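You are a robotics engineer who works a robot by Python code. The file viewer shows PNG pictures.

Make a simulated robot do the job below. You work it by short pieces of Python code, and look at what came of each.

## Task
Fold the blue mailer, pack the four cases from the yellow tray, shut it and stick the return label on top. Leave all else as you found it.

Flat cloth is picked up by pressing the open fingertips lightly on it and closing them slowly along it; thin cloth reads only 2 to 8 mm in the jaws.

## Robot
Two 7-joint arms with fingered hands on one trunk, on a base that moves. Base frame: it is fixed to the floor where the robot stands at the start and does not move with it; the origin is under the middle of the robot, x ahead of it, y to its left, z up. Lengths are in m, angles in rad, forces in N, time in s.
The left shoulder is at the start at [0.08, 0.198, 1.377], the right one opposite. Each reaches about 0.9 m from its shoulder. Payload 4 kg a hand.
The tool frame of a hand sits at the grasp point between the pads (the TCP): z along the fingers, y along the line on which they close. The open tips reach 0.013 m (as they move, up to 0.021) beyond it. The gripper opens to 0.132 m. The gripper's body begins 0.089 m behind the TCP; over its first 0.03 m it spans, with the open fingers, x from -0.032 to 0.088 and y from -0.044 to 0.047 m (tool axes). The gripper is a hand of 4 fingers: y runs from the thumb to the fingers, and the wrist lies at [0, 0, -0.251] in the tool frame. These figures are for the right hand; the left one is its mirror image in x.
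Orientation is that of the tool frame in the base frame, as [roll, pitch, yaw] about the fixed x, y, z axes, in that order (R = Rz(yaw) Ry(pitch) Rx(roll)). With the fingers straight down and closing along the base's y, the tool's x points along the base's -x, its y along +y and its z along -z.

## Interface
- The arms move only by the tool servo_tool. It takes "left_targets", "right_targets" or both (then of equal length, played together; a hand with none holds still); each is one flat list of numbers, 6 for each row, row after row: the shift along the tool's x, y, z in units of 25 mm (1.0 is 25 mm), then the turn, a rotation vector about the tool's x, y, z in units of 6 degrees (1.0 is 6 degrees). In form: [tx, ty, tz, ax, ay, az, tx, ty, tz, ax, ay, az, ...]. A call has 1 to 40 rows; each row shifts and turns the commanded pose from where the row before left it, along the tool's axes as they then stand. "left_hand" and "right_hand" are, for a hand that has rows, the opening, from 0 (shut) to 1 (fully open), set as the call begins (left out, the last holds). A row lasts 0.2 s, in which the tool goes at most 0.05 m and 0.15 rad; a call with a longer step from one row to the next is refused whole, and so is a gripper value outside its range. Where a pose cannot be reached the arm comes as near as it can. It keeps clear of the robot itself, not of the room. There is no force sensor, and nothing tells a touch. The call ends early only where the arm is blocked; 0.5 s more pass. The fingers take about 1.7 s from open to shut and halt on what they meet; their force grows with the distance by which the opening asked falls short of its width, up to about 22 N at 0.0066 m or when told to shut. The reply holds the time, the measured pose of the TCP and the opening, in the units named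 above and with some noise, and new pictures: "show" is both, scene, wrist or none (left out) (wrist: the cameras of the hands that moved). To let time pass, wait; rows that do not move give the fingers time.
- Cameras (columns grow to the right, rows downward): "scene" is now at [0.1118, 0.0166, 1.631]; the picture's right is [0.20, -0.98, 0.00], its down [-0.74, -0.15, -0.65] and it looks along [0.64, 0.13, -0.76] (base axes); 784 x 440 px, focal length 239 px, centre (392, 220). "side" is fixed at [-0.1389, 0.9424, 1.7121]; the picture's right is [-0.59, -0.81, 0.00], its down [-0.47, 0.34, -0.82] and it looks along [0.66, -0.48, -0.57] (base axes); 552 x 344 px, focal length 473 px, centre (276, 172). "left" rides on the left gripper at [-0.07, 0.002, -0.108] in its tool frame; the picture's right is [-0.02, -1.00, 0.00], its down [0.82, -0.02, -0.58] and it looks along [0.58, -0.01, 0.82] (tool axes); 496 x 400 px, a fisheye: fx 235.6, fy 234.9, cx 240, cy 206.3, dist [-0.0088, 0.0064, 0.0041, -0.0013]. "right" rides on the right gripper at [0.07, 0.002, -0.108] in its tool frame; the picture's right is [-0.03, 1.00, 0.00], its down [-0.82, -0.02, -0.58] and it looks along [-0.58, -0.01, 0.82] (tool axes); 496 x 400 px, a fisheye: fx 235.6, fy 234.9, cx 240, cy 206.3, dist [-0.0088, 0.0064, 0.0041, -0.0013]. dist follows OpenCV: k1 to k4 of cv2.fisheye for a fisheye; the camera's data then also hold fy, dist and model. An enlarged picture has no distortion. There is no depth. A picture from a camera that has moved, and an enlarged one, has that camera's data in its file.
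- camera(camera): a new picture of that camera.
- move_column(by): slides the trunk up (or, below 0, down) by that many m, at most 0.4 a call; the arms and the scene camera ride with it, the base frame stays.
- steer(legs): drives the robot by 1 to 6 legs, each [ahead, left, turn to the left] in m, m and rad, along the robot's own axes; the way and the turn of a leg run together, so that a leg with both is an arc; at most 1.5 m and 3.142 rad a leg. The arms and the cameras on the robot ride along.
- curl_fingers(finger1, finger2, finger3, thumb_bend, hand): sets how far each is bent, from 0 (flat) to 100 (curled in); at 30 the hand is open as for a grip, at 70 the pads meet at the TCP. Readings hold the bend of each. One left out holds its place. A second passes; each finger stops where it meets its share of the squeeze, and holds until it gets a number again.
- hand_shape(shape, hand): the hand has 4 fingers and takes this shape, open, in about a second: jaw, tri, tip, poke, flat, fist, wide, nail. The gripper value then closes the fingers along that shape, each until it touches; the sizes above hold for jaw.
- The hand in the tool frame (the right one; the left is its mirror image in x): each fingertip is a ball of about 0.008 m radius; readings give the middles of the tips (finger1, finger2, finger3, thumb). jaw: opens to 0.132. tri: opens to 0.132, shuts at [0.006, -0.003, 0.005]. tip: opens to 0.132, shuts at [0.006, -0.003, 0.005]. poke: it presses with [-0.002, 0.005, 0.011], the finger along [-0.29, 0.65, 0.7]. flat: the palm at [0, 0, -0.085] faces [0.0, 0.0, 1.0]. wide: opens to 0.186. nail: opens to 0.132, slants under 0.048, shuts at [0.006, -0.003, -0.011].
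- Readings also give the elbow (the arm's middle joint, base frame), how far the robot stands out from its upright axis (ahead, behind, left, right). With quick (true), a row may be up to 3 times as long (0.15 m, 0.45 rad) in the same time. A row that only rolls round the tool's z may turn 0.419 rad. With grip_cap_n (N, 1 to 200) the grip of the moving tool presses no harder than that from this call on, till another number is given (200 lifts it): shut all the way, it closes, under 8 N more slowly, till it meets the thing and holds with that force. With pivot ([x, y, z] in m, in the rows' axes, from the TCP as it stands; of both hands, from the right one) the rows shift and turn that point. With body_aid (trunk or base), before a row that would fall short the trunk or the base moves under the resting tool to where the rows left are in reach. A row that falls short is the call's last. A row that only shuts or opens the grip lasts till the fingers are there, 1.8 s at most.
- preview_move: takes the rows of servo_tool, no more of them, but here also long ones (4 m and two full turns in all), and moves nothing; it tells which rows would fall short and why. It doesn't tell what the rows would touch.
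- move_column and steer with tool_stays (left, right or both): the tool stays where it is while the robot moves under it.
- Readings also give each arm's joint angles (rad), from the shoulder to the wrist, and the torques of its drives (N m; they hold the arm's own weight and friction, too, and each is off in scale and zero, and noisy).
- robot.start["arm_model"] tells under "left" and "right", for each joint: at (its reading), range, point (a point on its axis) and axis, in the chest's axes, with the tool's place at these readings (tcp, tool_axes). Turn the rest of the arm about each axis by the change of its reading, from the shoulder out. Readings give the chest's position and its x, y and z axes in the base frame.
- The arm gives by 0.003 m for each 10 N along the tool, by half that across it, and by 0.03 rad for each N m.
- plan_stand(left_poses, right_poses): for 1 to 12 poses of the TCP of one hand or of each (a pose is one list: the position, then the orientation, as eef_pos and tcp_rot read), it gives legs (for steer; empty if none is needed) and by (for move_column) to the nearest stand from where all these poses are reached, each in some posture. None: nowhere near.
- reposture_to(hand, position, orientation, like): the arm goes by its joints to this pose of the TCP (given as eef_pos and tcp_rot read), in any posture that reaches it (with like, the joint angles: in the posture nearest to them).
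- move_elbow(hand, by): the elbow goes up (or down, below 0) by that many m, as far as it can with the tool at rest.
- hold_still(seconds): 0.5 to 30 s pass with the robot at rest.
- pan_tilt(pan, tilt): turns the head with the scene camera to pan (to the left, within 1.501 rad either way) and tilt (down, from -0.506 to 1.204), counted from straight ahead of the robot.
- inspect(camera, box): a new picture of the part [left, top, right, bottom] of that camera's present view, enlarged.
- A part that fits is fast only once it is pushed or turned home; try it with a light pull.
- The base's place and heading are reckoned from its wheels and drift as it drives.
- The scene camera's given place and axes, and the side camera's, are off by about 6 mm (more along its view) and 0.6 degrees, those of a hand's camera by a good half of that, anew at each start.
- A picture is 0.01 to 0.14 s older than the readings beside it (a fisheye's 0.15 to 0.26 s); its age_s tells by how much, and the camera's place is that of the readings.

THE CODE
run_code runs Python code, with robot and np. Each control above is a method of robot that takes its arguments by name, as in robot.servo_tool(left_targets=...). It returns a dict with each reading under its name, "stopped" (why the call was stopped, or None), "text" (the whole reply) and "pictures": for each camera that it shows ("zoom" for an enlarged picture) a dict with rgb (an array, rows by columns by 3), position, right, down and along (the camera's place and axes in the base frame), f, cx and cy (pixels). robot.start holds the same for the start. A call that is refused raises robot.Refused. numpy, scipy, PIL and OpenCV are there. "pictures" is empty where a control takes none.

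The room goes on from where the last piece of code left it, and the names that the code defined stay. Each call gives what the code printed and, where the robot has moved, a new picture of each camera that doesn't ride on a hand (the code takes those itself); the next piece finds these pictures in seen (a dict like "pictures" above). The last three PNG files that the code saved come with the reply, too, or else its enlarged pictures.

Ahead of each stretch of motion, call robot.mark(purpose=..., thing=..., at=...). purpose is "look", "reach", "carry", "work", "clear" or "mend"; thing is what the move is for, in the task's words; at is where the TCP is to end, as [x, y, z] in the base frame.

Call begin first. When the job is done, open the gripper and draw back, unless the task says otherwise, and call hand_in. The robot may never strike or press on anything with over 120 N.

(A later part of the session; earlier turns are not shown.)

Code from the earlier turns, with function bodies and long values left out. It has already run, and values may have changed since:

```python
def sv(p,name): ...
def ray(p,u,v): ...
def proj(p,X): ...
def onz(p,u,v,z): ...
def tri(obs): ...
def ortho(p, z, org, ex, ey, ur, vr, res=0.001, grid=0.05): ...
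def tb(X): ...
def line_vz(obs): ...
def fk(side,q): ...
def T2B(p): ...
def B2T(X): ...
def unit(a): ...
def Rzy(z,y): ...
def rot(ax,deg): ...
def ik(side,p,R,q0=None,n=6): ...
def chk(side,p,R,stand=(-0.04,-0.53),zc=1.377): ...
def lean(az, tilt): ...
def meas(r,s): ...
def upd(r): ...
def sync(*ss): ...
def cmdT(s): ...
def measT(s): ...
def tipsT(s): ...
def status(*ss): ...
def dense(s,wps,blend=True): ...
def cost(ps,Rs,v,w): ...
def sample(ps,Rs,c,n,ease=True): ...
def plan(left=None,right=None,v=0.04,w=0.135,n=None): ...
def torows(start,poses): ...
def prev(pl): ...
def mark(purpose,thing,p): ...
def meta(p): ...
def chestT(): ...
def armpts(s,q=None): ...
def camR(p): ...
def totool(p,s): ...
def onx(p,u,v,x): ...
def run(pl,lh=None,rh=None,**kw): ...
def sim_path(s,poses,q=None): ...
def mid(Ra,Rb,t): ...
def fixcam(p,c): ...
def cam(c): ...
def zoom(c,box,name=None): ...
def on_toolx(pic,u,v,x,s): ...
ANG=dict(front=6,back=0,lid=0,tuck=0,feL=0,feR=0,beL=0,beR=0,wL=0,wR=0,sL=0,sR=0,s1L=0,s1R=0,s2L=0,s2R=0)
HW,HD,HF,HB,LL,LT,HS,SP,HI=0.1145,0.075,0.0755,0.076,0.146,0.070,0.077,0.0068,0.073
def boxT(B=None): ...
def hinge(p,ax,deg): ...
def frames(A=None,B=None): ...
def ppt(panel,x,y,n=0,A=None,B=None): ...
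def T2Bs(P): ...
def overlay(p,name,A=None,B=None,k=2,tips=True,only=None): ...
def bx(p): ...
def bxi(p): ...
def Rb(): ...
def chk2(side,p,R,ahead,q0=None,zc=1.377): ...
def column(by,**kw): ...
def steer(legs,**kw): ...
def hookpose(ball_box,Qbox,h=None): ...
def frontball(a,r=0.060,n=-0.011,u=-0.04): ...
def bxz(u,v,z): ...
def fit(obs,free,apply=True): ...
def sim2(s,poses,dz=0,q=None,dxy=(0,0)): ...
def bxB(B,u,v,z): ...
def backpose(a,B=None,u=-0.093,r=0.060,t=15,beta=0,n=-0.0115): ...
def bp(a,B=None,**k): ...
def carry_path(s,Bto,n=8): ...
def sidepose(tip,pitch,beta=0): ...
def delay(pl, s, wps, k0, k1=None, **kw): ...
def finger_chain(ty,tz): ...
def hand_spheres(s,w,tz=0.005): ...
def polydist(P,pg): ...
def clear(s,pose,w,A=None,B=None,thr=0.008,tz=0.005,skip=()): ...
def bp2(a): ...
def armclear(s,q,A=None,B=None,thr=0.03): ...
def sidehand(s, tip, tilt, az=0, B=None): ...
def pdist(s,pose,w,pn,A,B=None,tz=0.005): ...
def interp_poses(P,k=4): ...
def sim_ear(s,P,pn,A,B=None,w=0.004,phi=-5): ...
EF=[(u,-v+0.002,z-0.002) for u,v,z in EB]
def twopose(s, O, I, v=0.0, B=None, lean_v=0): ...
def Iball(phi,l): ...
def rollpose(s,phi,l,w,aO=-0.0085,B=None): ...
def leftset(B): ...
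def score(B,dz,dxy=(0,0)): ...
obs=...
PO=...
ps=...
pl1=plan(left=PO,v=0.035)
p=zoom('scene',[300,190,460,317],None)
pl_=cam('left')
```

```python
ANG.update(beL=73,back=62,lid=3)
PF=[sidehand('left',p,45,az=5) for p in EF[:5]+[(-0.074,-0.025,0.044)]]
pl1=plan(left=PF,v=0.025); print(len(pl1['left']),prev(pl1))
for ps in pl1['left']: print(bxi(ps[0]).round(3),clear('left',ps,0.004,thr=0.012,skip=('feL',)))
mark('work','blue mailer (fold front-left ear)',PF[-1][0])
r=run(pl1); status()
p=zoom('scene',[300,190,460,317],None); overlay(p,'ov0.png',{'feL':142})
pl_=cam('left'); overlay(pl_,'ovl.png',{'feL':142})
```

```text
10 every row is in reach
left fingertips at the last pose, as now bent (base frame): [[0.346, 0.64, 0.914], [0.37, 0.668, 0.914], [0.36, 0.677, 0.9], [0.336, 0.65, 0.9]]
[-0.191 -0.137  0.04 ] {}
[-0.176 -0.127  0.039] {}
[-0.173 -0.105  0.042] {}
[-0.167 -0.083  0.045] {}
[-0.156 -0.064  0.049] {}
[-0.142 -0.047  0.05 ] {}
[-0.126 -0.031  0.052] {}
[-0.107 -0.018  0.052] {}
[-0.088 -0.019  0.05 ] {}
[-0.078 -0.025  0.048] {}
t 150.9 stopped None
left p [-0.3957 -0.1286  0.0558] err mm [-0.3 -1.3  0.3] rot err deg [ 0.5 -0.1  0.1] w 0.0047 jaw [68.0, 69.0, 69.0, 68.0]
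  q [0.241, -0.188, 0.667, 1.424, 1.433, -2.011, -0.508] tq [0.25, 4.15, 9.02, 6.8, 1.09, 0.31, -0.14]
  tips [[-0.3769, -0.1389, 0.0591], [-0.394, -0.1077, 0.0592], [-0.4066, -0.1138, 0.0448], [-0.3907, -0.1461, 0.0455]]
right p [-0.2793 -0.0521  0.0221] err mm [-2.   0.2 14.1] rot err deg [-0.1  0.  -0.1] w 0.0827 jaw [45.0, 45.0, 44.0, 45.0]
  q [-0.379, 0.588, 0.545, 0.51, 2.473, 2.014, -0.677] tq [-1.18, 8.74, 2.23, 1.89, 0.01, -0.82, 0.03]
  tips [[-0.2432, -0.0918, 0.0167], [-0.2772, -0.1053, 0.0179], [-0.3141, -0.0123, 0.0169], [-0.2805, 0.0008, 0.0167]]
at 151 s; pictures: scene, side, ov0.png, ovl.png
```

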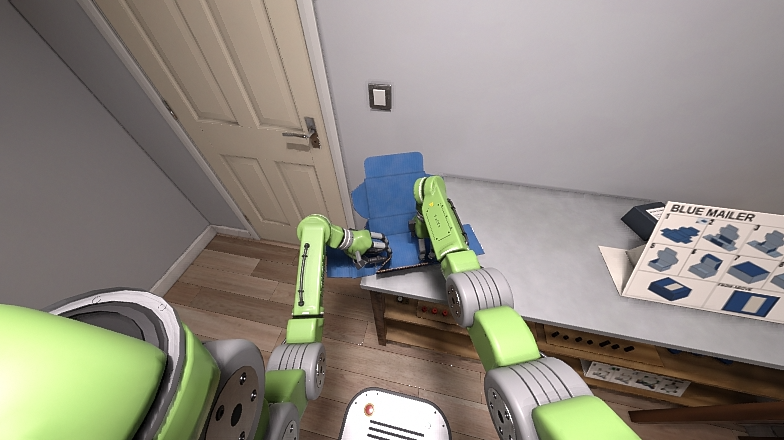

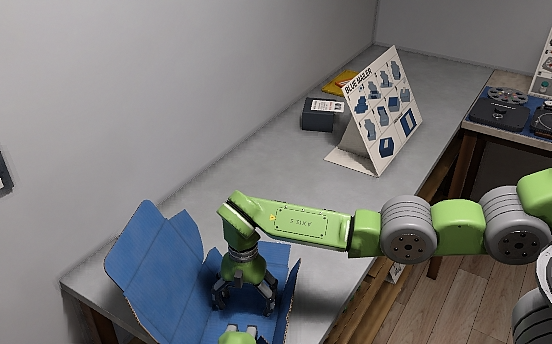

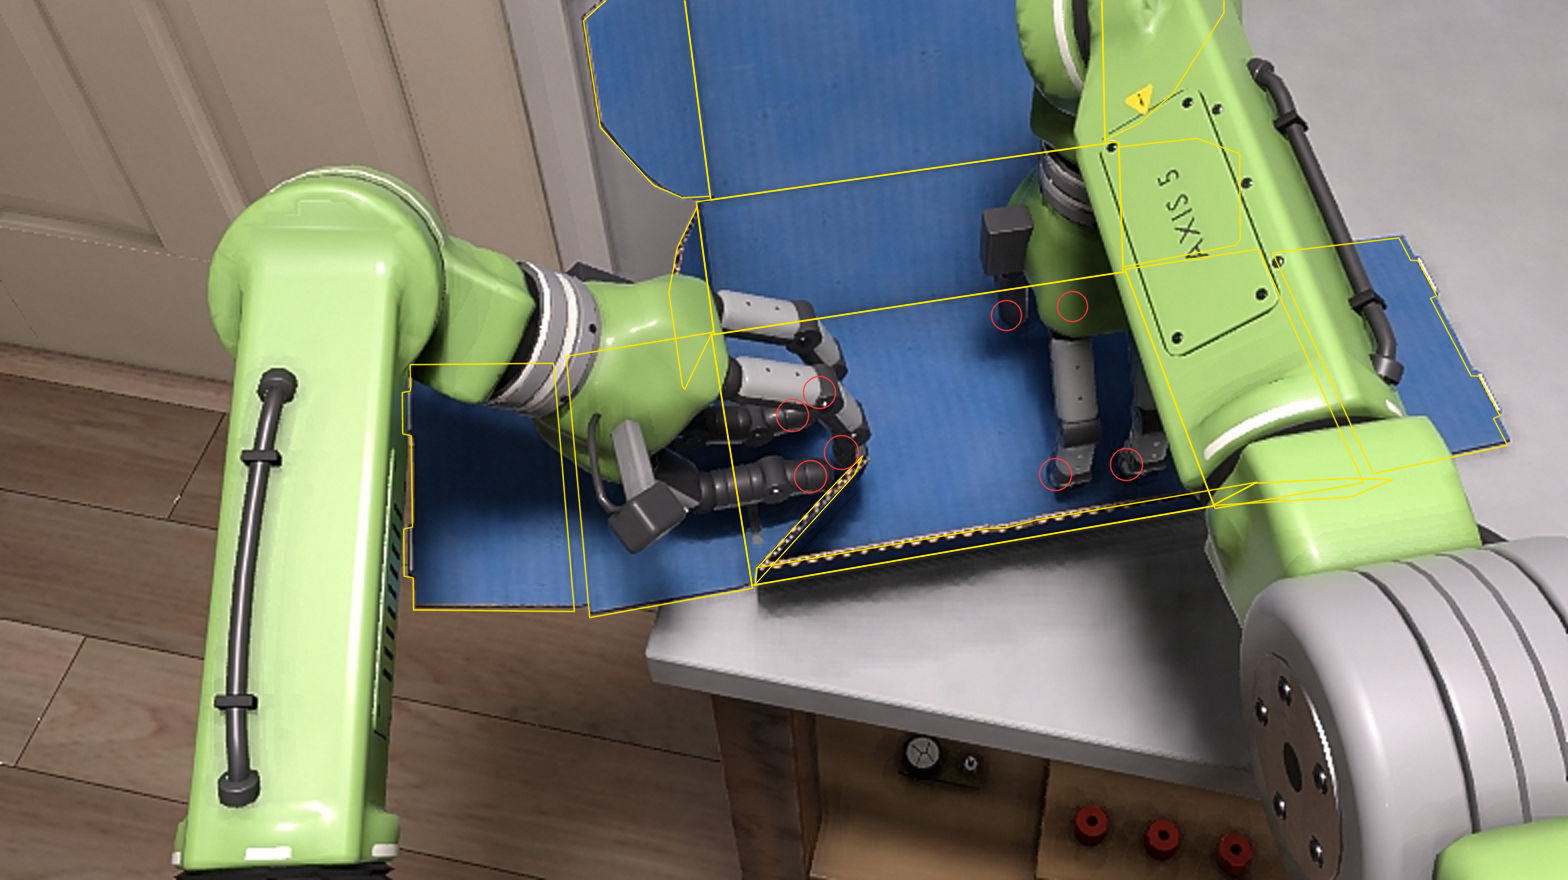

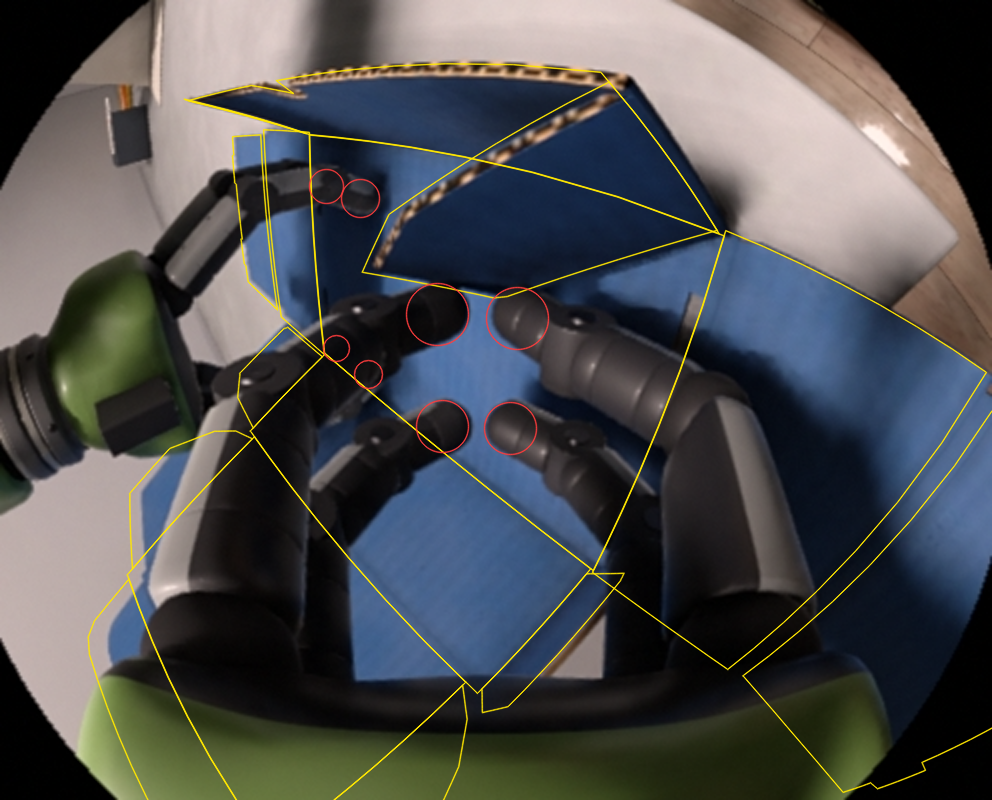

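```python
ANG.update(feL=72,front=66)
SH=lambda p,t,a=0: sidehand('left',p,t,az=a)
PO=[SH((-0.082,-0.004,0.062),45,4),SH((-0.105,0.004,0.092),48,2),SH((-0.17,0.004,0.105),55,0),SH((-0.27,0.0,0.085),66),SH((-0.318,0,0.02),74),SH((-0.305,0,-0.05),78),SH((-0.24,0,-0.068),78),SH((-0.175,0,-0.066),76)]
pl1=plan(left=PO,v=0.04); print(len(pl1['left']),prev(pl1))
for ps in pl1['left']: print(bxi(ps[0]).round(3),clear('left',ps,0.004,thr=0.012))
print(sim2('left',PO).round(2))
def sim_side(s,P,w=0.004,th=-1,A={}):
    S=s[0].upper()
    for i,pose in enumerate(interp_poses(P,3)):
        def dd(th): return min([pdist(s,pose,w,pn+S,{**A,'s'+S:th})+(pn,) for pn in('s','s2')],key=lambda t:t[0])
        while th<175 and dd(th)[0]<0: th+=1.
        d,nm,Y,pn=dd(th)
        print(bxi(pose[0]).round(3),'th',th,pn,nm,'gap',round(d*1000),'x',round(abs(Y[0])-HW,3),clear(s,pose,w,{**A,'s'+S:th},thr=0.012,skip=('s'+S,'s2'+S)))
PU=[PO[-1],SH((-0.166,0,-0.03),75),SH((-0.162,0,0.005),74),SH((-0.149,0,0.038),73),SH((-0.128,0,0.052),72)]
sim_side('left',PU)
print(sim2('left',PO+PU).round(2)[-5:])
```

```text
15 left hand would fall short: row 11 (row 11: the arm is stretched; short by 0.02 m and 0.017 rad; another posture of the arm reaches the last pose; with body_aid the robot looks for a place from which the rows are in reach)
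left fingertips at the last pose, as now bent (base frame): [[0.291, 0.734, 0.808], [0.317, 0.759, 0.807], [0.313, 0.763, 0.787], [0.287, 0.738, 0.787]]
[-0.083 -0.01   0.06 ] {'feL': ('cam-f1', -8)}
[-0.103  0.002  0.088] {'feL': ('cam-f1', 8), 'beL': ('far-f2', 10)}
[-0.135  0.004  0.1  ] {}
[-0.172  0.004  0.107] {}
[-0.208  0.003  0.101] {}
[-0.244  0.001  0.093] {}
[-0.278 -0.     0.082] {}
[-0.3    0.     0.052] {}
[-0.322  0.     0.023] {}
[-0.316  0.    -0.014] {}
[-0.309 -0.    -0.049] {}
[-0.273  0.    -0.059] {}
[-0.237 -0.    -0.067] {}
[-0.2    0.    -0.065] {}
[-0.18   0.    -0.065] {'s2L': ('far+f1', 7)}
[[ 0.    0.27 -0.1   0.68  1.35  1.49 -2.09 -0.47]
 [ 0.    0.35 -0.07  0.72  1.31  1.65 -2.23 -0.43]
 [ 0.    0.55 -0.04  0.73  1.22  1.95 -2.43 -0.44]
 [ 0.    0.82  0.07  0.68  0.93  2.3  -2.69 -0.51]
 [ 0.    0.93  0.4   0.3   0.64  2.26 -2.68 -0.85]
 [ 0.01  0.92  0.82 -0.21  0.33  1.89 -2.28 -1.51]
 [ 0.01  0.79  0.77 -0.21  0.33  1.88 -2.13 -1.6 ]
 [ 0.    0.65  0.49 -0.08  0.68  1.93 -2.07 -1.4 ]]
[-0.18   0.    -0.065] th -1 s2 far+f1 gap 7 x 0.091 {}
[-0.177  0.    -0.053] th 3.0 s2 far+f1 gap 1 x 0.089 {}
[-0.174  0.    -0.041] th 11.0 s2 far+f1 gap 0 x 0.086 {}
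[-0.171 -0.    -0.029] th 20.0 s2 cam+f1 gap 1 x 0.084 {}
[-0.169  0.    -0.017] th 27.0 s2 far+f1 gap 1 x 0.086 {}
[-0.168  0.    -0.005] th 35.0 s far+f1 gap 1 x 0.077 {}
[-0.167  0.     0.006] th 43.0 s cam+f1 gap 1 x 0.073 {}
[-0.162  0.     0.017] th 52.0 s far+f2 gap 1 x 0.068 {'feL': ('cam+tip', 11)}
[-0.158  0.     0.028] th 60.0 s far+f2 gap 1 x 0.073 {'feL': ('cam+tip', 5), 'beL': ('far+tip', 6)}
[-0.154  0.     0.039] th 68.0 s far+tip gap 1 x 0.056 {'feL': ('cam+tip', 2), 'beL': ('far+tip', 4)}
[-0.147  0.     0.044] th 76.0 s cam+tip gap 0 x 0.057 {'feL': ('cam-tip', 0), 'beL': ('far+tip', 1)}
[-0.14  -0.     0.049] th 84.0 s far+tip gap 1 x 0.058 {'feL': ('cam-tip', -6), 'beL': ('far-tip', -5)}
[-0.133 -0.     0.054] th 91.0 s far+tip gap 1 x 0.061 {'feL': ('cam-f2', -6), 'beL': ('far-f2', -5)}
[[ 0.    0.65  0.49 -0.08  0.68  1.93 -2.07 -1.4 ]
 [ 0.    0.63  0.34 -0.    0.96  1.99 -2.14 -1.16]
 [ 0.    0.62  0.26  0.06  1.13  2.03 -2.19 -0.98]
 [ 0.    0.58  0.2   0.13  1.26  2.05 -2.2  -0.84]
 [ 0.    0.53  0.17  0.16  1.32  2.01 -2.15 -0.8 ]]
at 151 s; pictures: scene, side
```

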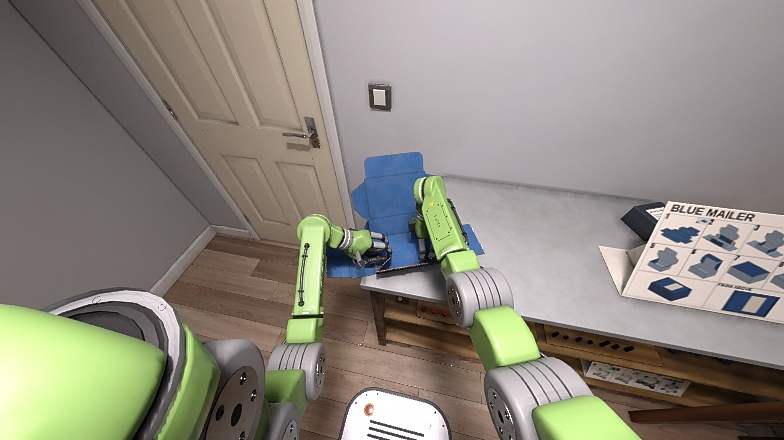

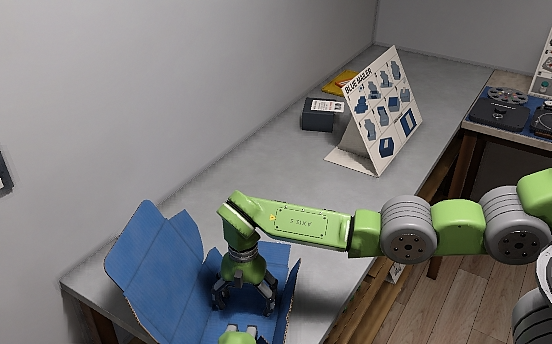

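```python
PO=[SH((-0.08,-0.002,0.062),45,4),SH((-0.103,0.006,0.094),48,2),SH((-0.17,0.004,0.105),55,0),SH((-0.26,0.0,0.085),64),SH((-0.305,0,0.035),71),SH((-0.30,0,-0.008),75)]
PU=[PO[-1],SH((-0.262,0,-0.018),76),SH((-0.215,0,-0.004),76),SH((-0.175,0,0.024),75),SH((-0.149,0,0.044),74),SH((-0.128,0,0.054),74)]
pl1=plan(left=PO+PU[1:],v=0.04); print(len(pl1['left']),prev(pl1))
for ps in interp_poses(PO,3): print(bxi(ps[0]).round(3),clear('left',ps,0.004,thr=0.015))
sim_side('left',PU)
print(sim2('left',PO+PU).round(2))
```

```text
15 every row is in reach
left fingertips at the last pose, as now bent (base frame): [[0.324, 0.699, 0.927], [0.349, 0.725, 0.927], [0.345, 0.729, 0.908], [0.319, 0.704, 0.907]]
[-0.084 -0.002  0.066] {'feL': ('cam-f1', -2), 'beL': ('far-f1', 9)}
[-0.091  0.     0.076] {'feL': ('cam-f1', 3), 'beL': ('far-f1', 9)}
[-0.099  0.003  0.087] {'feL': ('cam-f1', 9), 'beL': ('far-f1', 9)}
[-0.107  0.006  0.097] {'beL': ('far-f2', 10)}
[-0.129  0.005  0.101] {'beL': ('far-tip', 13)}
[-0.152  0.005  0.104] {}
[-0.174  0.004  0.108] {}
[-0.204  0.003  0.101] {}
[-0.234  0.001  0.094] {}
[-0.264 -0.     0.087] {}
[-0.28 -0.    0.07] {}
[-0.295 -0.     0.053] {}
[-0.31  -0.     0.037] {}
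[-0.308 -0.     0.022] {}
[-0.306  0.     0.008] {}
[-0.305  0.    -0.007] {}
[-0.305  0.    -0.007] th -1 s2 cam+tip gap 24 x 0.179 {}
[-0.292  0.    -0.01 ] th -1 s2 far+f2 gap 15 x 0.175 {}
[-0.28  -0.    -0.013] th -1 s2 far+f2 gap 6 x 0.17 {}
[-0.267  0.    -0.017] th 0.0 s2 cam+f1 gap 1 x 0.165 {}
[-0.251  0.    -0.012] th 6.0 s2 cam+f1 gap 2 x 0.156 {}
[-0.236  0.    -0.007] th 11.0 s2 far+f1 gap 1 x 0.157 {}
[-0.22   0.    -0.003] th 16.0 s2 far+f1 gap 2 x 0.142 {}
[-0.207  0.     0.007] th 23.0 s2 far+f1 gap 0 x 0.108 {}
[-0.193 -0.     0.016] th 33.0 s2 far+f2 gap 0 x 0.09 {}
[-0.18   0.     0.025] th 45.0 s2 cam+f2 gap 1 x 0.083 {}
[-0.171  0.     0.032] th 52.0 s2 far+f2 gap 0 x 0.081 {}
[-0.162  0.     0.039] th 60.0 s far+f2 gap 1 x 0.072 {'feL': ('cam+tip', 10), 'beL': ('far+tip', 12)}
[-0.154  0.     0.045] th 70.0 s far+tip gap 1 x 0.061 {'feL': ('cam+tip', 4), 'beL': ('far+tip', 6)}
[-0.147  0.     0.049] th 77.0 s far+tip gap 0 x 0.061 {'feL': ('cam-tip', 0), 'beL': ('far-tip', 1)}
[-0.14   0.     0.052] th 84.0 s far+tip gap 1 x 0.062 {'feL': ('cam-tip', -5), 'beL': ('far-tip', -4)}
[-0.133 -0.     0.055] th 91.0 s far+tip gap 1 x 0.063 {'feL': ('cam-f2', -5), 'beL': ('far-f2', -5)}
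[[ 0.    0.26 -0.09  0.68  1.34  1.48 -2.09 -0.47]
 [ 0.    0.34 -0.06  0.74  1.29  1.65 -2.22 -0.43]
 [ 0.    0.55 -0.06  0.77  1.19  1.94 -2.42 -0.46]
 [ 0.    0.79  0.02  0.76  0.91  2.22 -2.63 -0.55]
 [ 0.    0.9   0.25  0.5   0.68  2.25 -2.66 -0.78]
 [ 0.    0.9   0.45  0.22  0.55  2.12 -2.52 -1.08]
 [ 0.    0.9   0.45  0.22  0.55  2.12 -2.52 -1.08]
 [ 0.    0.83  0.4   0.21  0.61  2.08 -2.41 -1.13]
 [ 0.    0.74  0.25  0.29  0.78  2.09 -2.32 -1.06]
 [ 0.    0.65  0.12  0.39  0.94  2.08 -2.24 -0.95]
 [ 0.    0.59  0.06  0.43  1.05  2.05 -2.18 -0.89]
 [ 0.    0.54  0.04  0.44  1.09  2.02 -2.13 -0.87]]
at 151 s; pictures: scene, side
```

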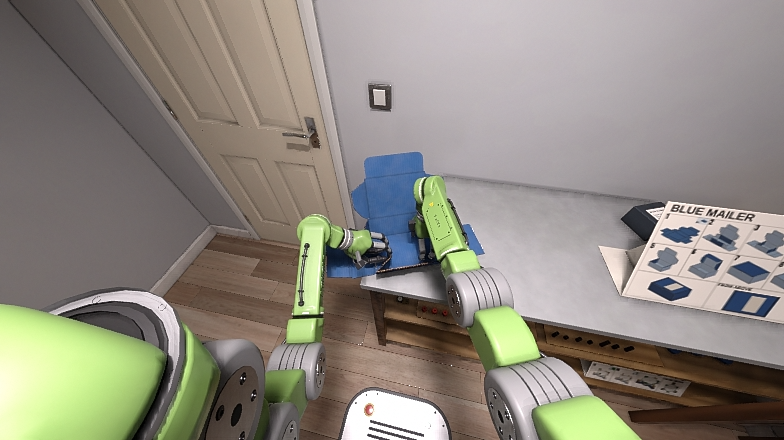

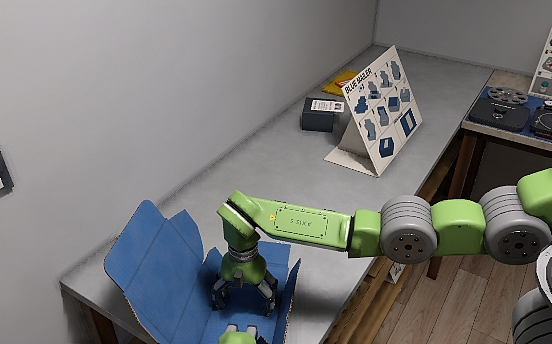

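```python
pl1=plan(left=PO,v=0.04)
mark('reach','blue mailer (left side wall)',PO[-1][0])
r=run(pl1); status()
p=zoom('scene',[290,190,450,317],None); overlay(p,'ov0.png')
pl_=cam('left'); overlay(pl_,'ovl.png')
```

```text
t 153.4 stopped None
left p [-0.6169 -0.1918  0.0023] err mm [-1.3 -2.8  1. ] rot err deg [ 0.4 -0.3 -0. ] w 0.0051 jaw [69.0, 69.0, 69.0, 68.0]
  q [0.908, 0.438, 0.208, 0.593, 2.152, -2.546, -1.042] tq [0.18, 8.19, 8.61, 5.24, 1.23, 0.35, -0.1]
  tips [[-0.6038, -0.2054, 0.0108], [-0.6163, -0.1723, 0.0108], [-0.6209, -0.1739, -0.0087], [-0.6084, -0.2076, -0.0083]]
right p [-0.2796 -0.0519  0.0226] err mm [-2.2  0.5 14.6] rot err deg [ 0.1  0.2 -0. ] w 0.0838 jaw [45.0, 45.0, 45.0, 45.0]
  q [-0.377, 0.583, 0.552, 0.513, 2.471, 2.019, -0.681] tq [-1.77, 8.0, 1.93, 1.6, 0.22, -0.66, 0.03]
  tips [[-0.2433, -0.0914, 0.017], [-0.2773, -0.105, 0.0183], [-0.3144, -0.0121, 0.0176], [-0.2808, 0.0012, 0.0173]]
at 153 s; pictures: scene, side, ov0.png, ovl.png
```

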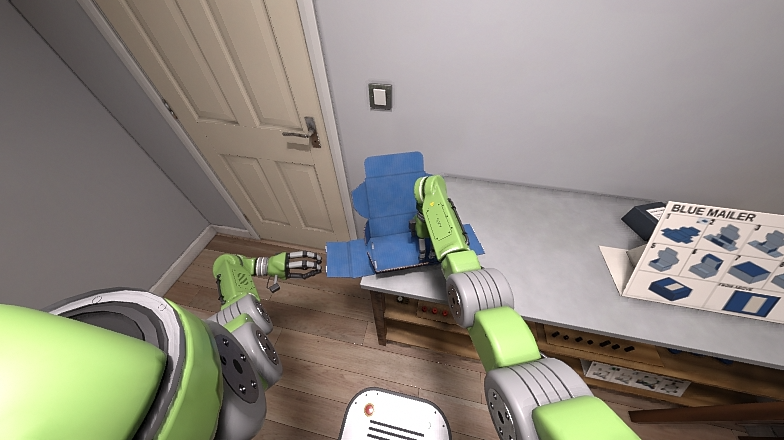

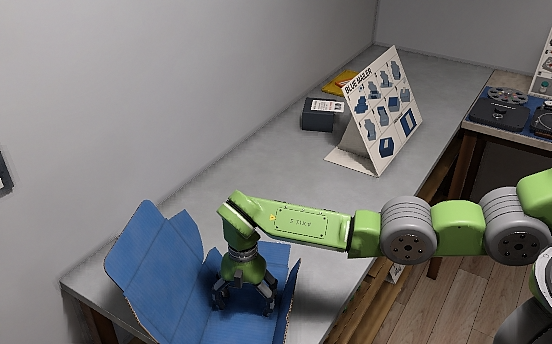

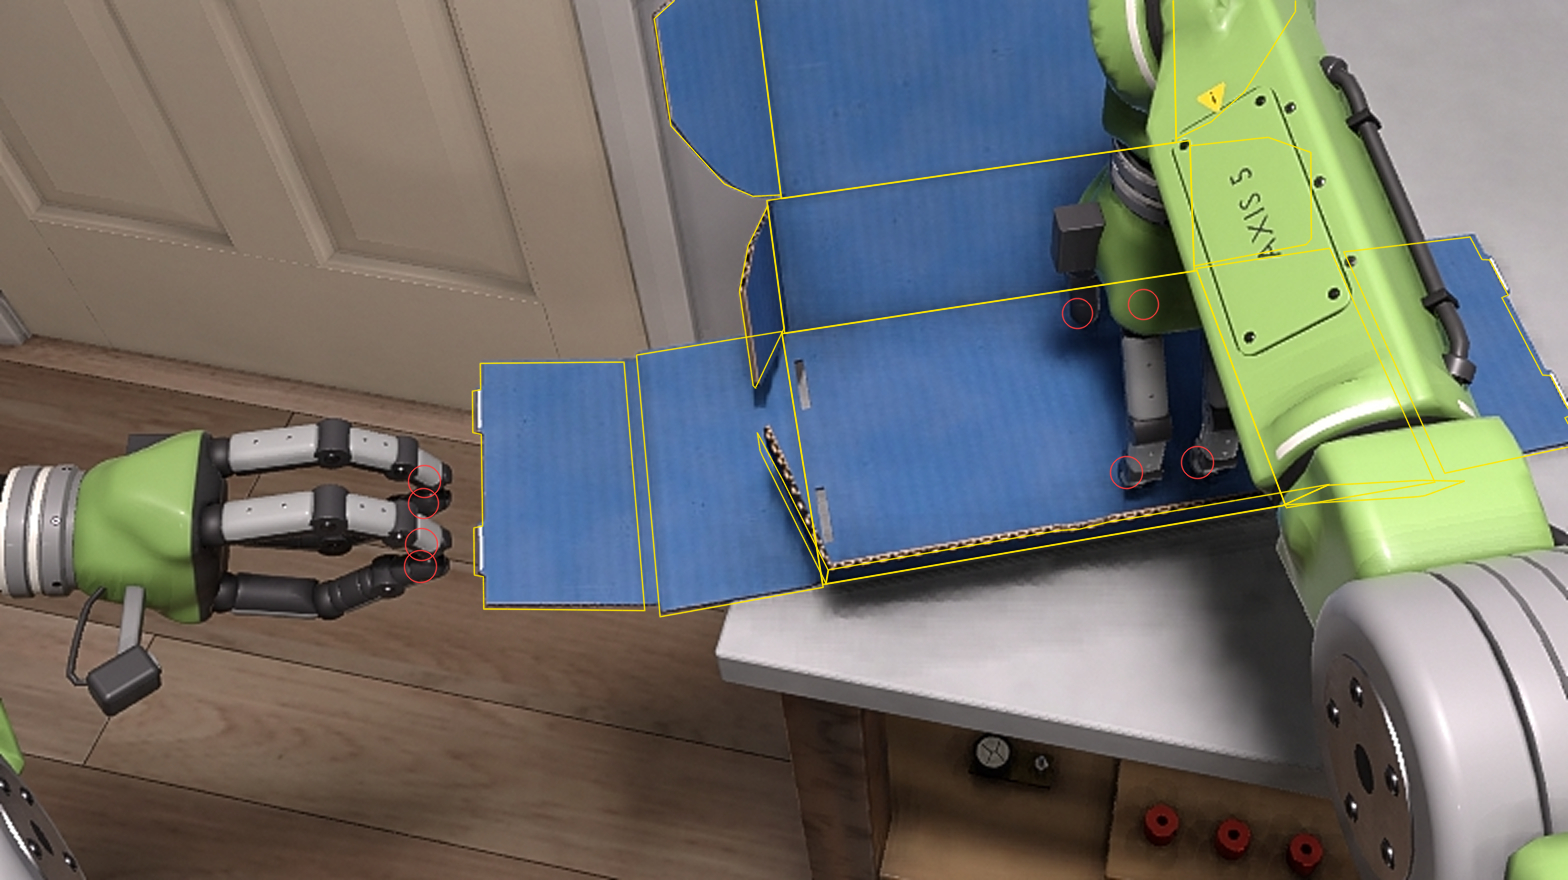

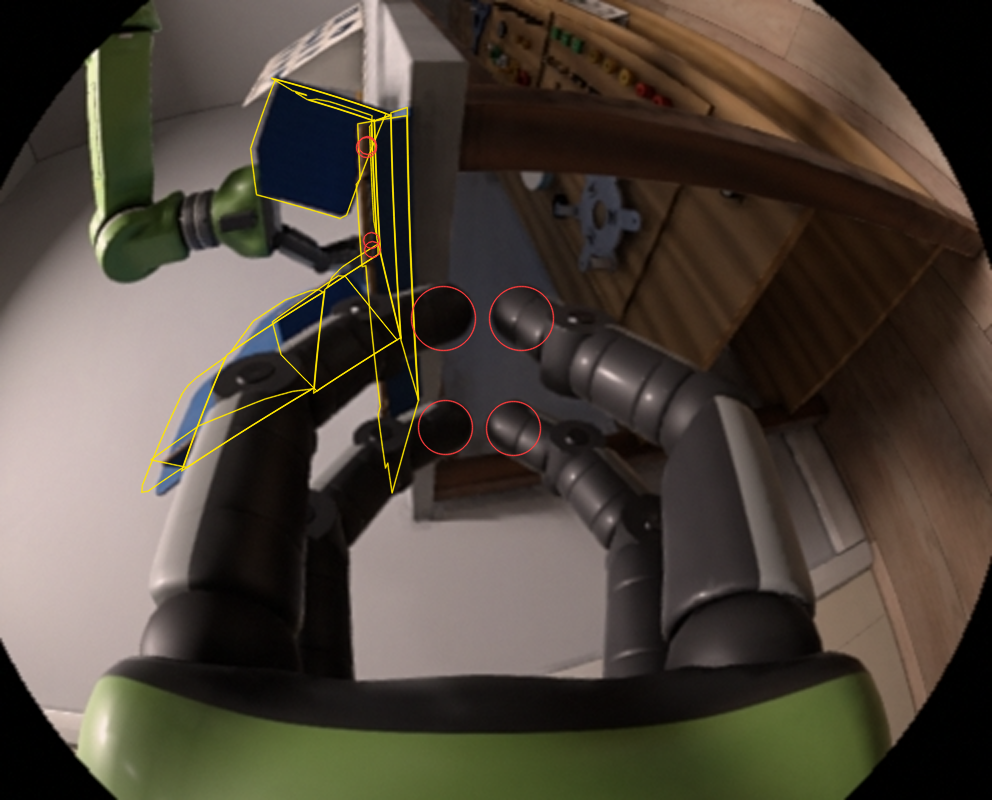

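```python
ANG.update(feL=75)
PU=[SH((-0.266,0,-0.022),76),SH((-0.228,0,-0.002),76),SH((-0.185,0,0.028),75),SH((-0.152,0,0.048),74),SH((-0.1295,0,0.056),74)]
pl1=plan(left=PU,v=0.022); print(len(pl1['left']),prev(pl1))
mark('work','blue mailer (raise left side wall)',PU[-1][0])
r=run(pl1); status()
ANG.update(sL=89,feL=89,beL=89)
p=zoom('scene',[310,195,450,305],None); overlay(p,'ov0.png')
pl_=cam('left'); overlay(pl_,'ovl.png')
pr_=cam('right'); overlay(pr_,'ovr.png')
```

```text
10 every row is in reach
left fingertips at the last pose, as now bent (base frame): [[0.322, 0.701, 0.929], [0.348, 0.726, 0.929], [0.344, 0.73, 0.91], [0.318, 0.705, 0.91]]
t 155.9 stopped None
left p [-0.4577 -0.1268  0.0659] err mm [-0.2 -1.7  0.5] rot err deg [-0.1 -0.4 -0. ] w 0.0044 jaw [70.0, 69.0, 69.0, 68.0]
  q [0.545, 0.019, 0.476, 1.091, 2.037, -2.143, -0.855] tq [-0.22, 5.78, 9.06, 6.29, 2.26, 0.58, -0.15]
  tips [[-0.4445, -0.1406, 0.0731], [-0.457, -0.1072, 0.0727], [-0.4619, -0.109, 0.0547], [-0.4493, -0.1427, 0.0554]]
right p [-0.2796 -0.0518  0.0224] err mm [-2.3  0.5 14.4] rot err deg [ 0.1 -0.1  0. ] w 0.0831 jaw [45.0, 46.0, 45.0, 45.0]
  q [-0.379, 0.59, 0.548, 0.508, 2.468, 2.019, -0.679] tq [-1.99, 7.42, 2.41, 2.22, 0.37, -0.55, 0.04]
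  tips [[-0.2433, -0.0914, 0.017], [-0.2787, -0.1034, 0.0168], [-0.3145, -0.0121, 0.0172], [-0.2809, 0.0012, 0.0171]]
at 156 s; pictures: scene, side, ov0.png, ovl.png, ovr.png
```

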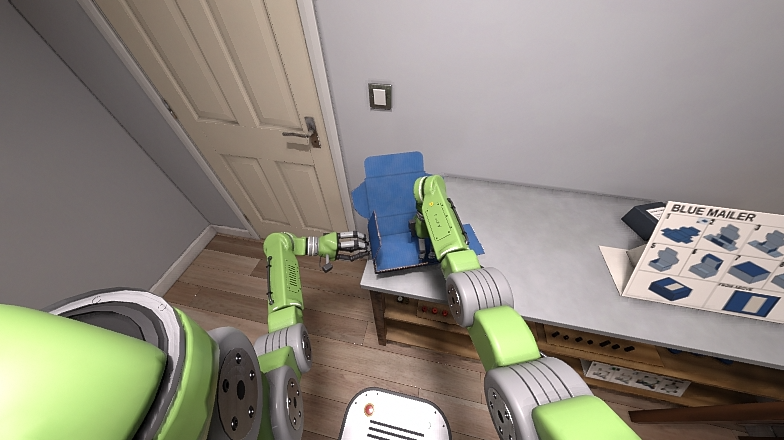

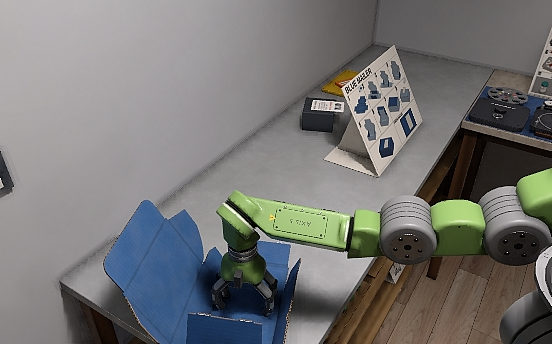

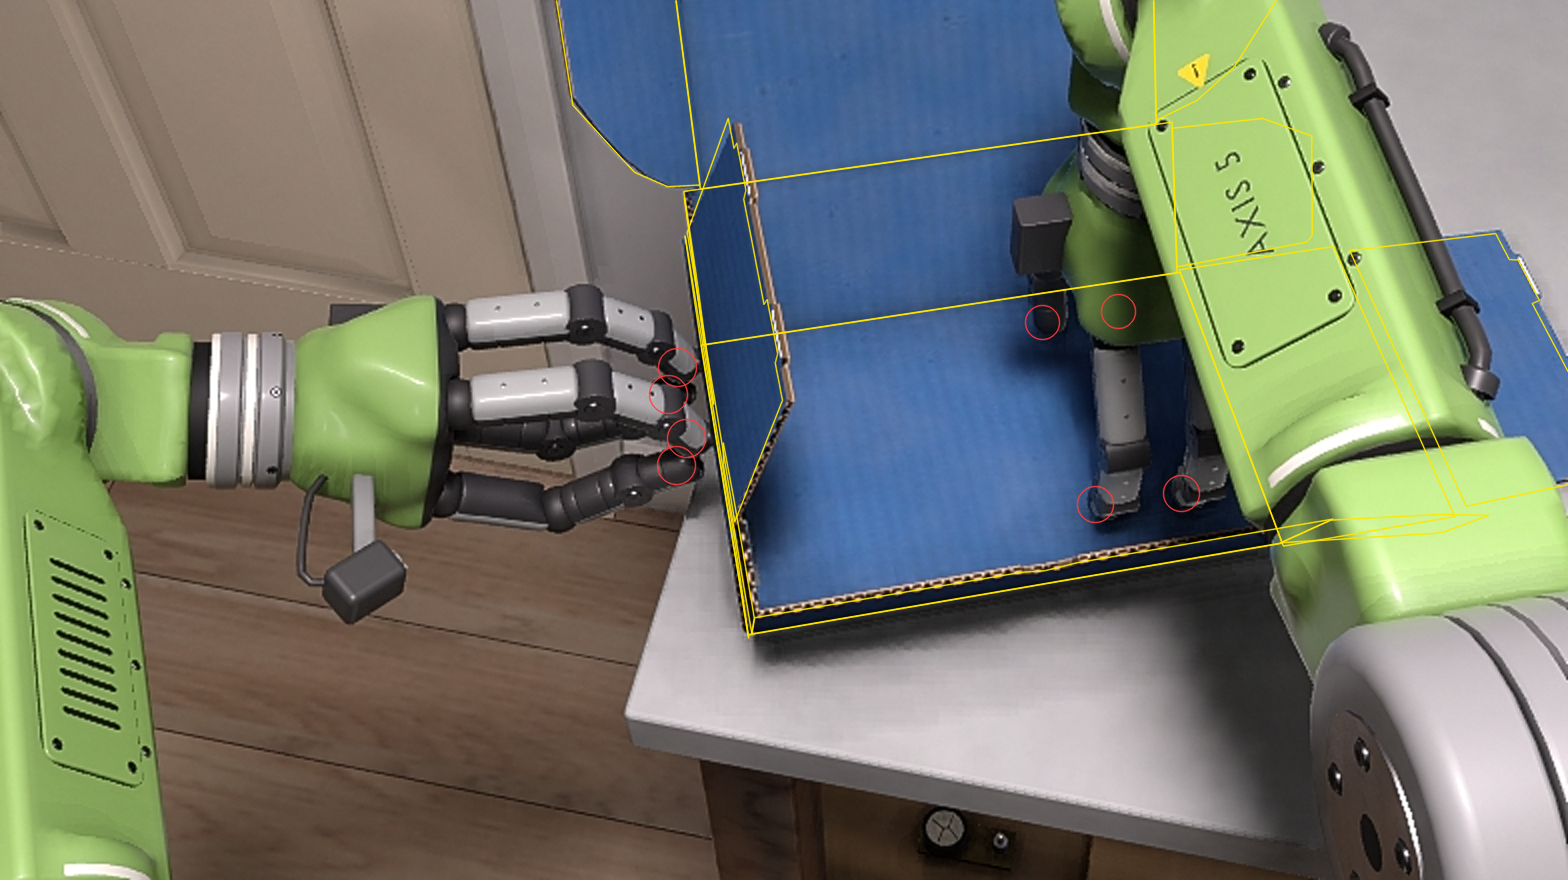

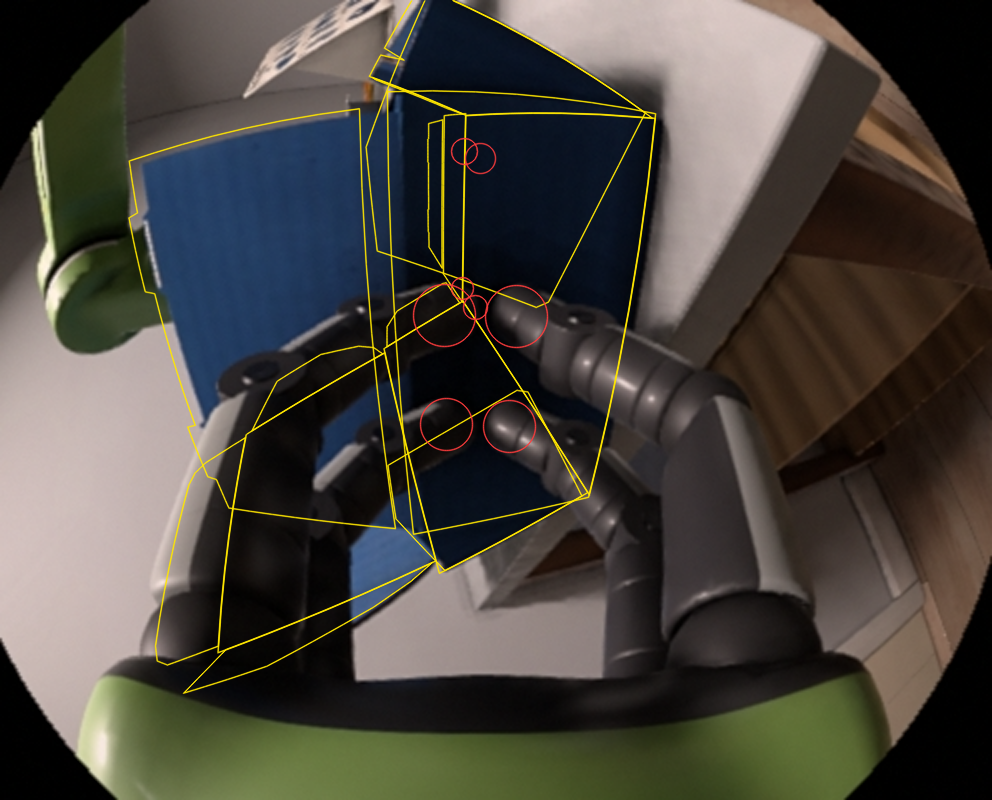

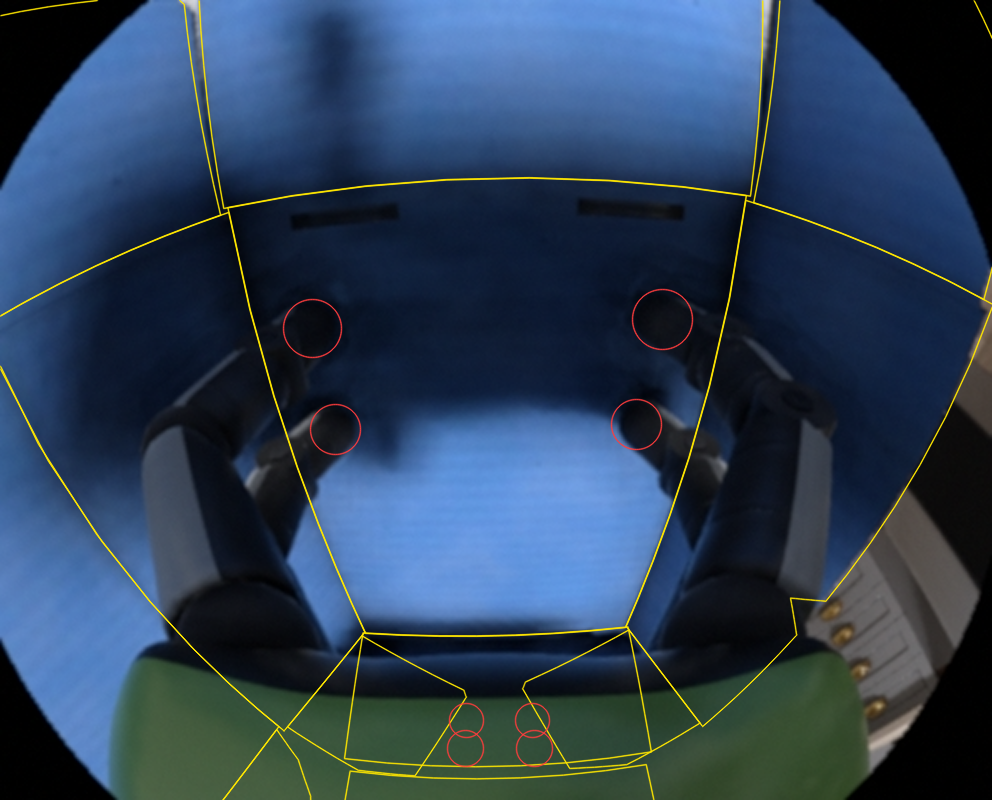

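```python
ANG.update(sL=90,feL=90,beL=90,s1L=10,s2L=10)
for phi,l,w in [(20,.056,.075),(45,.056,.075),(70,.056,.075),(90,.056,.075),(105,.056,.075),(120,.056,.06),(135,.056,.05),(150,.056,.035),(165,.056,.02),(180,.056,.008)]:
    P=rollpose('left',phi,l,w); I=Iball(phi,l); tl=np.degrees(np.arccos(-P[1][2,2]))
    print(phi,np.round(I,4),bxi(P[0]).round(3),'tilt',round(tl),'outer z',round(I[1]-(w+0.016)*np.sin(np.radians(tl)),3),clear('left',P,w,{'s1L':phi/2,'s2L':phi/2},thr=0.004),sim2('left',[P]).round(2))
```

```text
20 [0.0115 0.1381] [-0.119 -0.     0.095] tilt 77 outer z 0.049 {'feL': ('cam-tip', 1), 'beL': ('far-tip', 1), 'sL': ('far-tip', -1), 's2L': ('far+tip', -1)} [[ 0.    0.51  0.    0.51  1.15  2.09 -2.12 -0.78]]
45 [0.0356 0.1281] [-0.107  0.     0.091] tilt 61 outer z 0.049 {'feL': ('cam-tip', 1), 'beL': ('far-tip', 1), 'sL': ('far-tip', -1), 's2L': ('far+tip', -2)} [[ 0.    0.42 -0.05  0.62  1.26  1.83 -2.15 -0.61]]
70 [0.0533 0.1092] [-0.097  0.     0.079] tilt 47 outer z 0.042 {'feL': ('cam-tip', 0), 'beL': ('far-tip', 0), 'sL': ('far-tip', -1), 's2L': ('far+tip', -2)} [[ 0.    0.31 -0.04  0.68  1.31  1.62 -2.21 -0.47]]
90 [0.0608 0.0898] [-0.093  0.     0.064] tilt 40 outer z 0.031 {'feL': ('cam-tip', 0), 'beL': ('far-tip', 1), 'sL': ('cam-tip', -1), 's2L': ('far+tip', -3)} [[ 0.    0.25 -0.03  0.67  1.31  1.51 -2.23 -0.43]]
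105 [0.0619 0.0743] [-0.092  0.     0.049] tilt 39 outer z 0.017 {'sL': ('far-tip', -1), 's2L': ('far+tip', -3)} [[ 0.    0.24 -0.01  0.62  1.32  1.46 -2.19 -0.46]]
120 [0.0591 0.0591] [-0.093  0.     0.046] tilt 27 outer z 0.024 {'feL': ('cam-tip', 1), 'beL': ('far-tip', 4), 'sL': ('far-tip', -1), 's2L': ('far+tip', -3)} [[ 0.    0.14  0.02  0.67  1.3   1.33 -2.31 -0.32]]
135 [0.0525 0.0453] [-0.096  0.     0.037] tilt 22 outer z 0.02 {'feL': ('cam-tip', 3), 'sL': ('far-tip', -1), 's2L': ('far+tip', -3)} [[ 0.    0.11  0.08  0.57  1.35  1.28 -2.38 -0.26]]
150 [0.0427 0.0336] [-0.099  0.     0.039] tilt 0 outer z 0.034 {'feL': ('cam-tip', 0), 'beL': ('far-tip', 0), 'sL': ('far-tip', -1), 's2L': ('far+tip', -3)} [[ 0.   -0.08  0.14  0.71  1.11  1.05 -2.58 -0.05]]
165 [0.0303 0.0248] [-0.105  0.     0.03 ] tilt 0 outer z 0.025 {'feL': ('cam-tip', 0), 'beL': ('far-tip', 3), 'sL': ('far-tip', -3), 's2L': ('far+tip', -4)} [[ 0.   -0.07  0.16  0.64  1.17  1.05 -2.58 -0.06]]
180 [0.0162 0.0196] [-0.112 -0.     0.025] tilt 0 outer z 0.02 {'feL': ('cam-tip', 4), 'sL': ('cam-tip', -1), 's2L': ('cam+tip', -3)} [[ 0.   -0.06  0.14  0.64  1.18  1.03 -2.56 -0.09]]
at 156 s; pictures: none, as the robot has not moved
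```

```python
P0=cmdT('left'); P1=rollpose('left',18,0.057,0.075)
ups=[(P0[0]+(P1[0]-P0[0])*f-Rb()[:,0]*0.003*np.sin(np.pi*f),mid(P0[1],P1[1],f)) for f in np.linspace(0,1,6)[1:]]
PR=[rollpose('left',a,l,0.075) for a,l in [(30,.057),(45,.056),(60,.055),(75,.054)]]
seq=ups+interp_poses([P1]+PR,2)[1:]
pl1={'left':seq}; print(len(seq),prev(pl1))
mark('work','blue mailer (roll left side wall over)',seq[-1][0])
r=run(pl1,lh=0.57); status()
ANG.update(s1L=37,s2L=38)
p=zoom('scene',[310,195,450,305],None); overlay(p,'ov0.png')
pl_=cam('left'); overlay(pl_,'ovl.png')
```

```text
13 every row is in reach
left fingertips at the last pose, as now bent (base frame): [[0.349, 0.673, 0.941], [0.375, 0.697, 0.941], [0.366, 0.707, 0.927], [0.34, 0.682, 0.927]]
t 159.0 stopped None
left p [-0.424  -0.1134  0.0837] err mm [-1.3 -2.4  1.4] rot err deg [ 0.1 -0.4 -0.1] w 0.078 jaw [46.0, 46.0, 47.0, 47.0]
  q [0.316, -0.047, 0.668, 1.323, 1.627, -2.215, -0.461] tq [-0.14, 4.49, 8.61, 5.41, 0.07, 0.0, -0.08]
  tips [[-0.3831, -0.1164, 0.1148], [-0.397, -0.0826, 0.1151], [-0.4566, -0.1065, 0.0467], [-0.4424, -0.1408, 0.0468]]
right p [-0.2797 -0.0507  0.0226] err mm [-2.4  1.6 14.6] rot err deg [ 0.1 -0.1  0. ] w 0.0823 jaw [46.0, 45.0, 45.0, 45.0]
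  q [-0.379, 0.588, 0.571, 0.483, 2.471, 2.014, -0.675] tq [-1.18, 6.78, 1.18, 1.03, 0.09, 0.17, -0.05]
  tips [[-0.2448, -0.0887, 0.0177], [-0.2779, -0.1028, 0.0179], [-0.3151, -0.0124, 0.0169], [-0.281, 0.0023, 0.0173]]
at 159 s; pictures: scene, side, ov0.png, ovl.png
```

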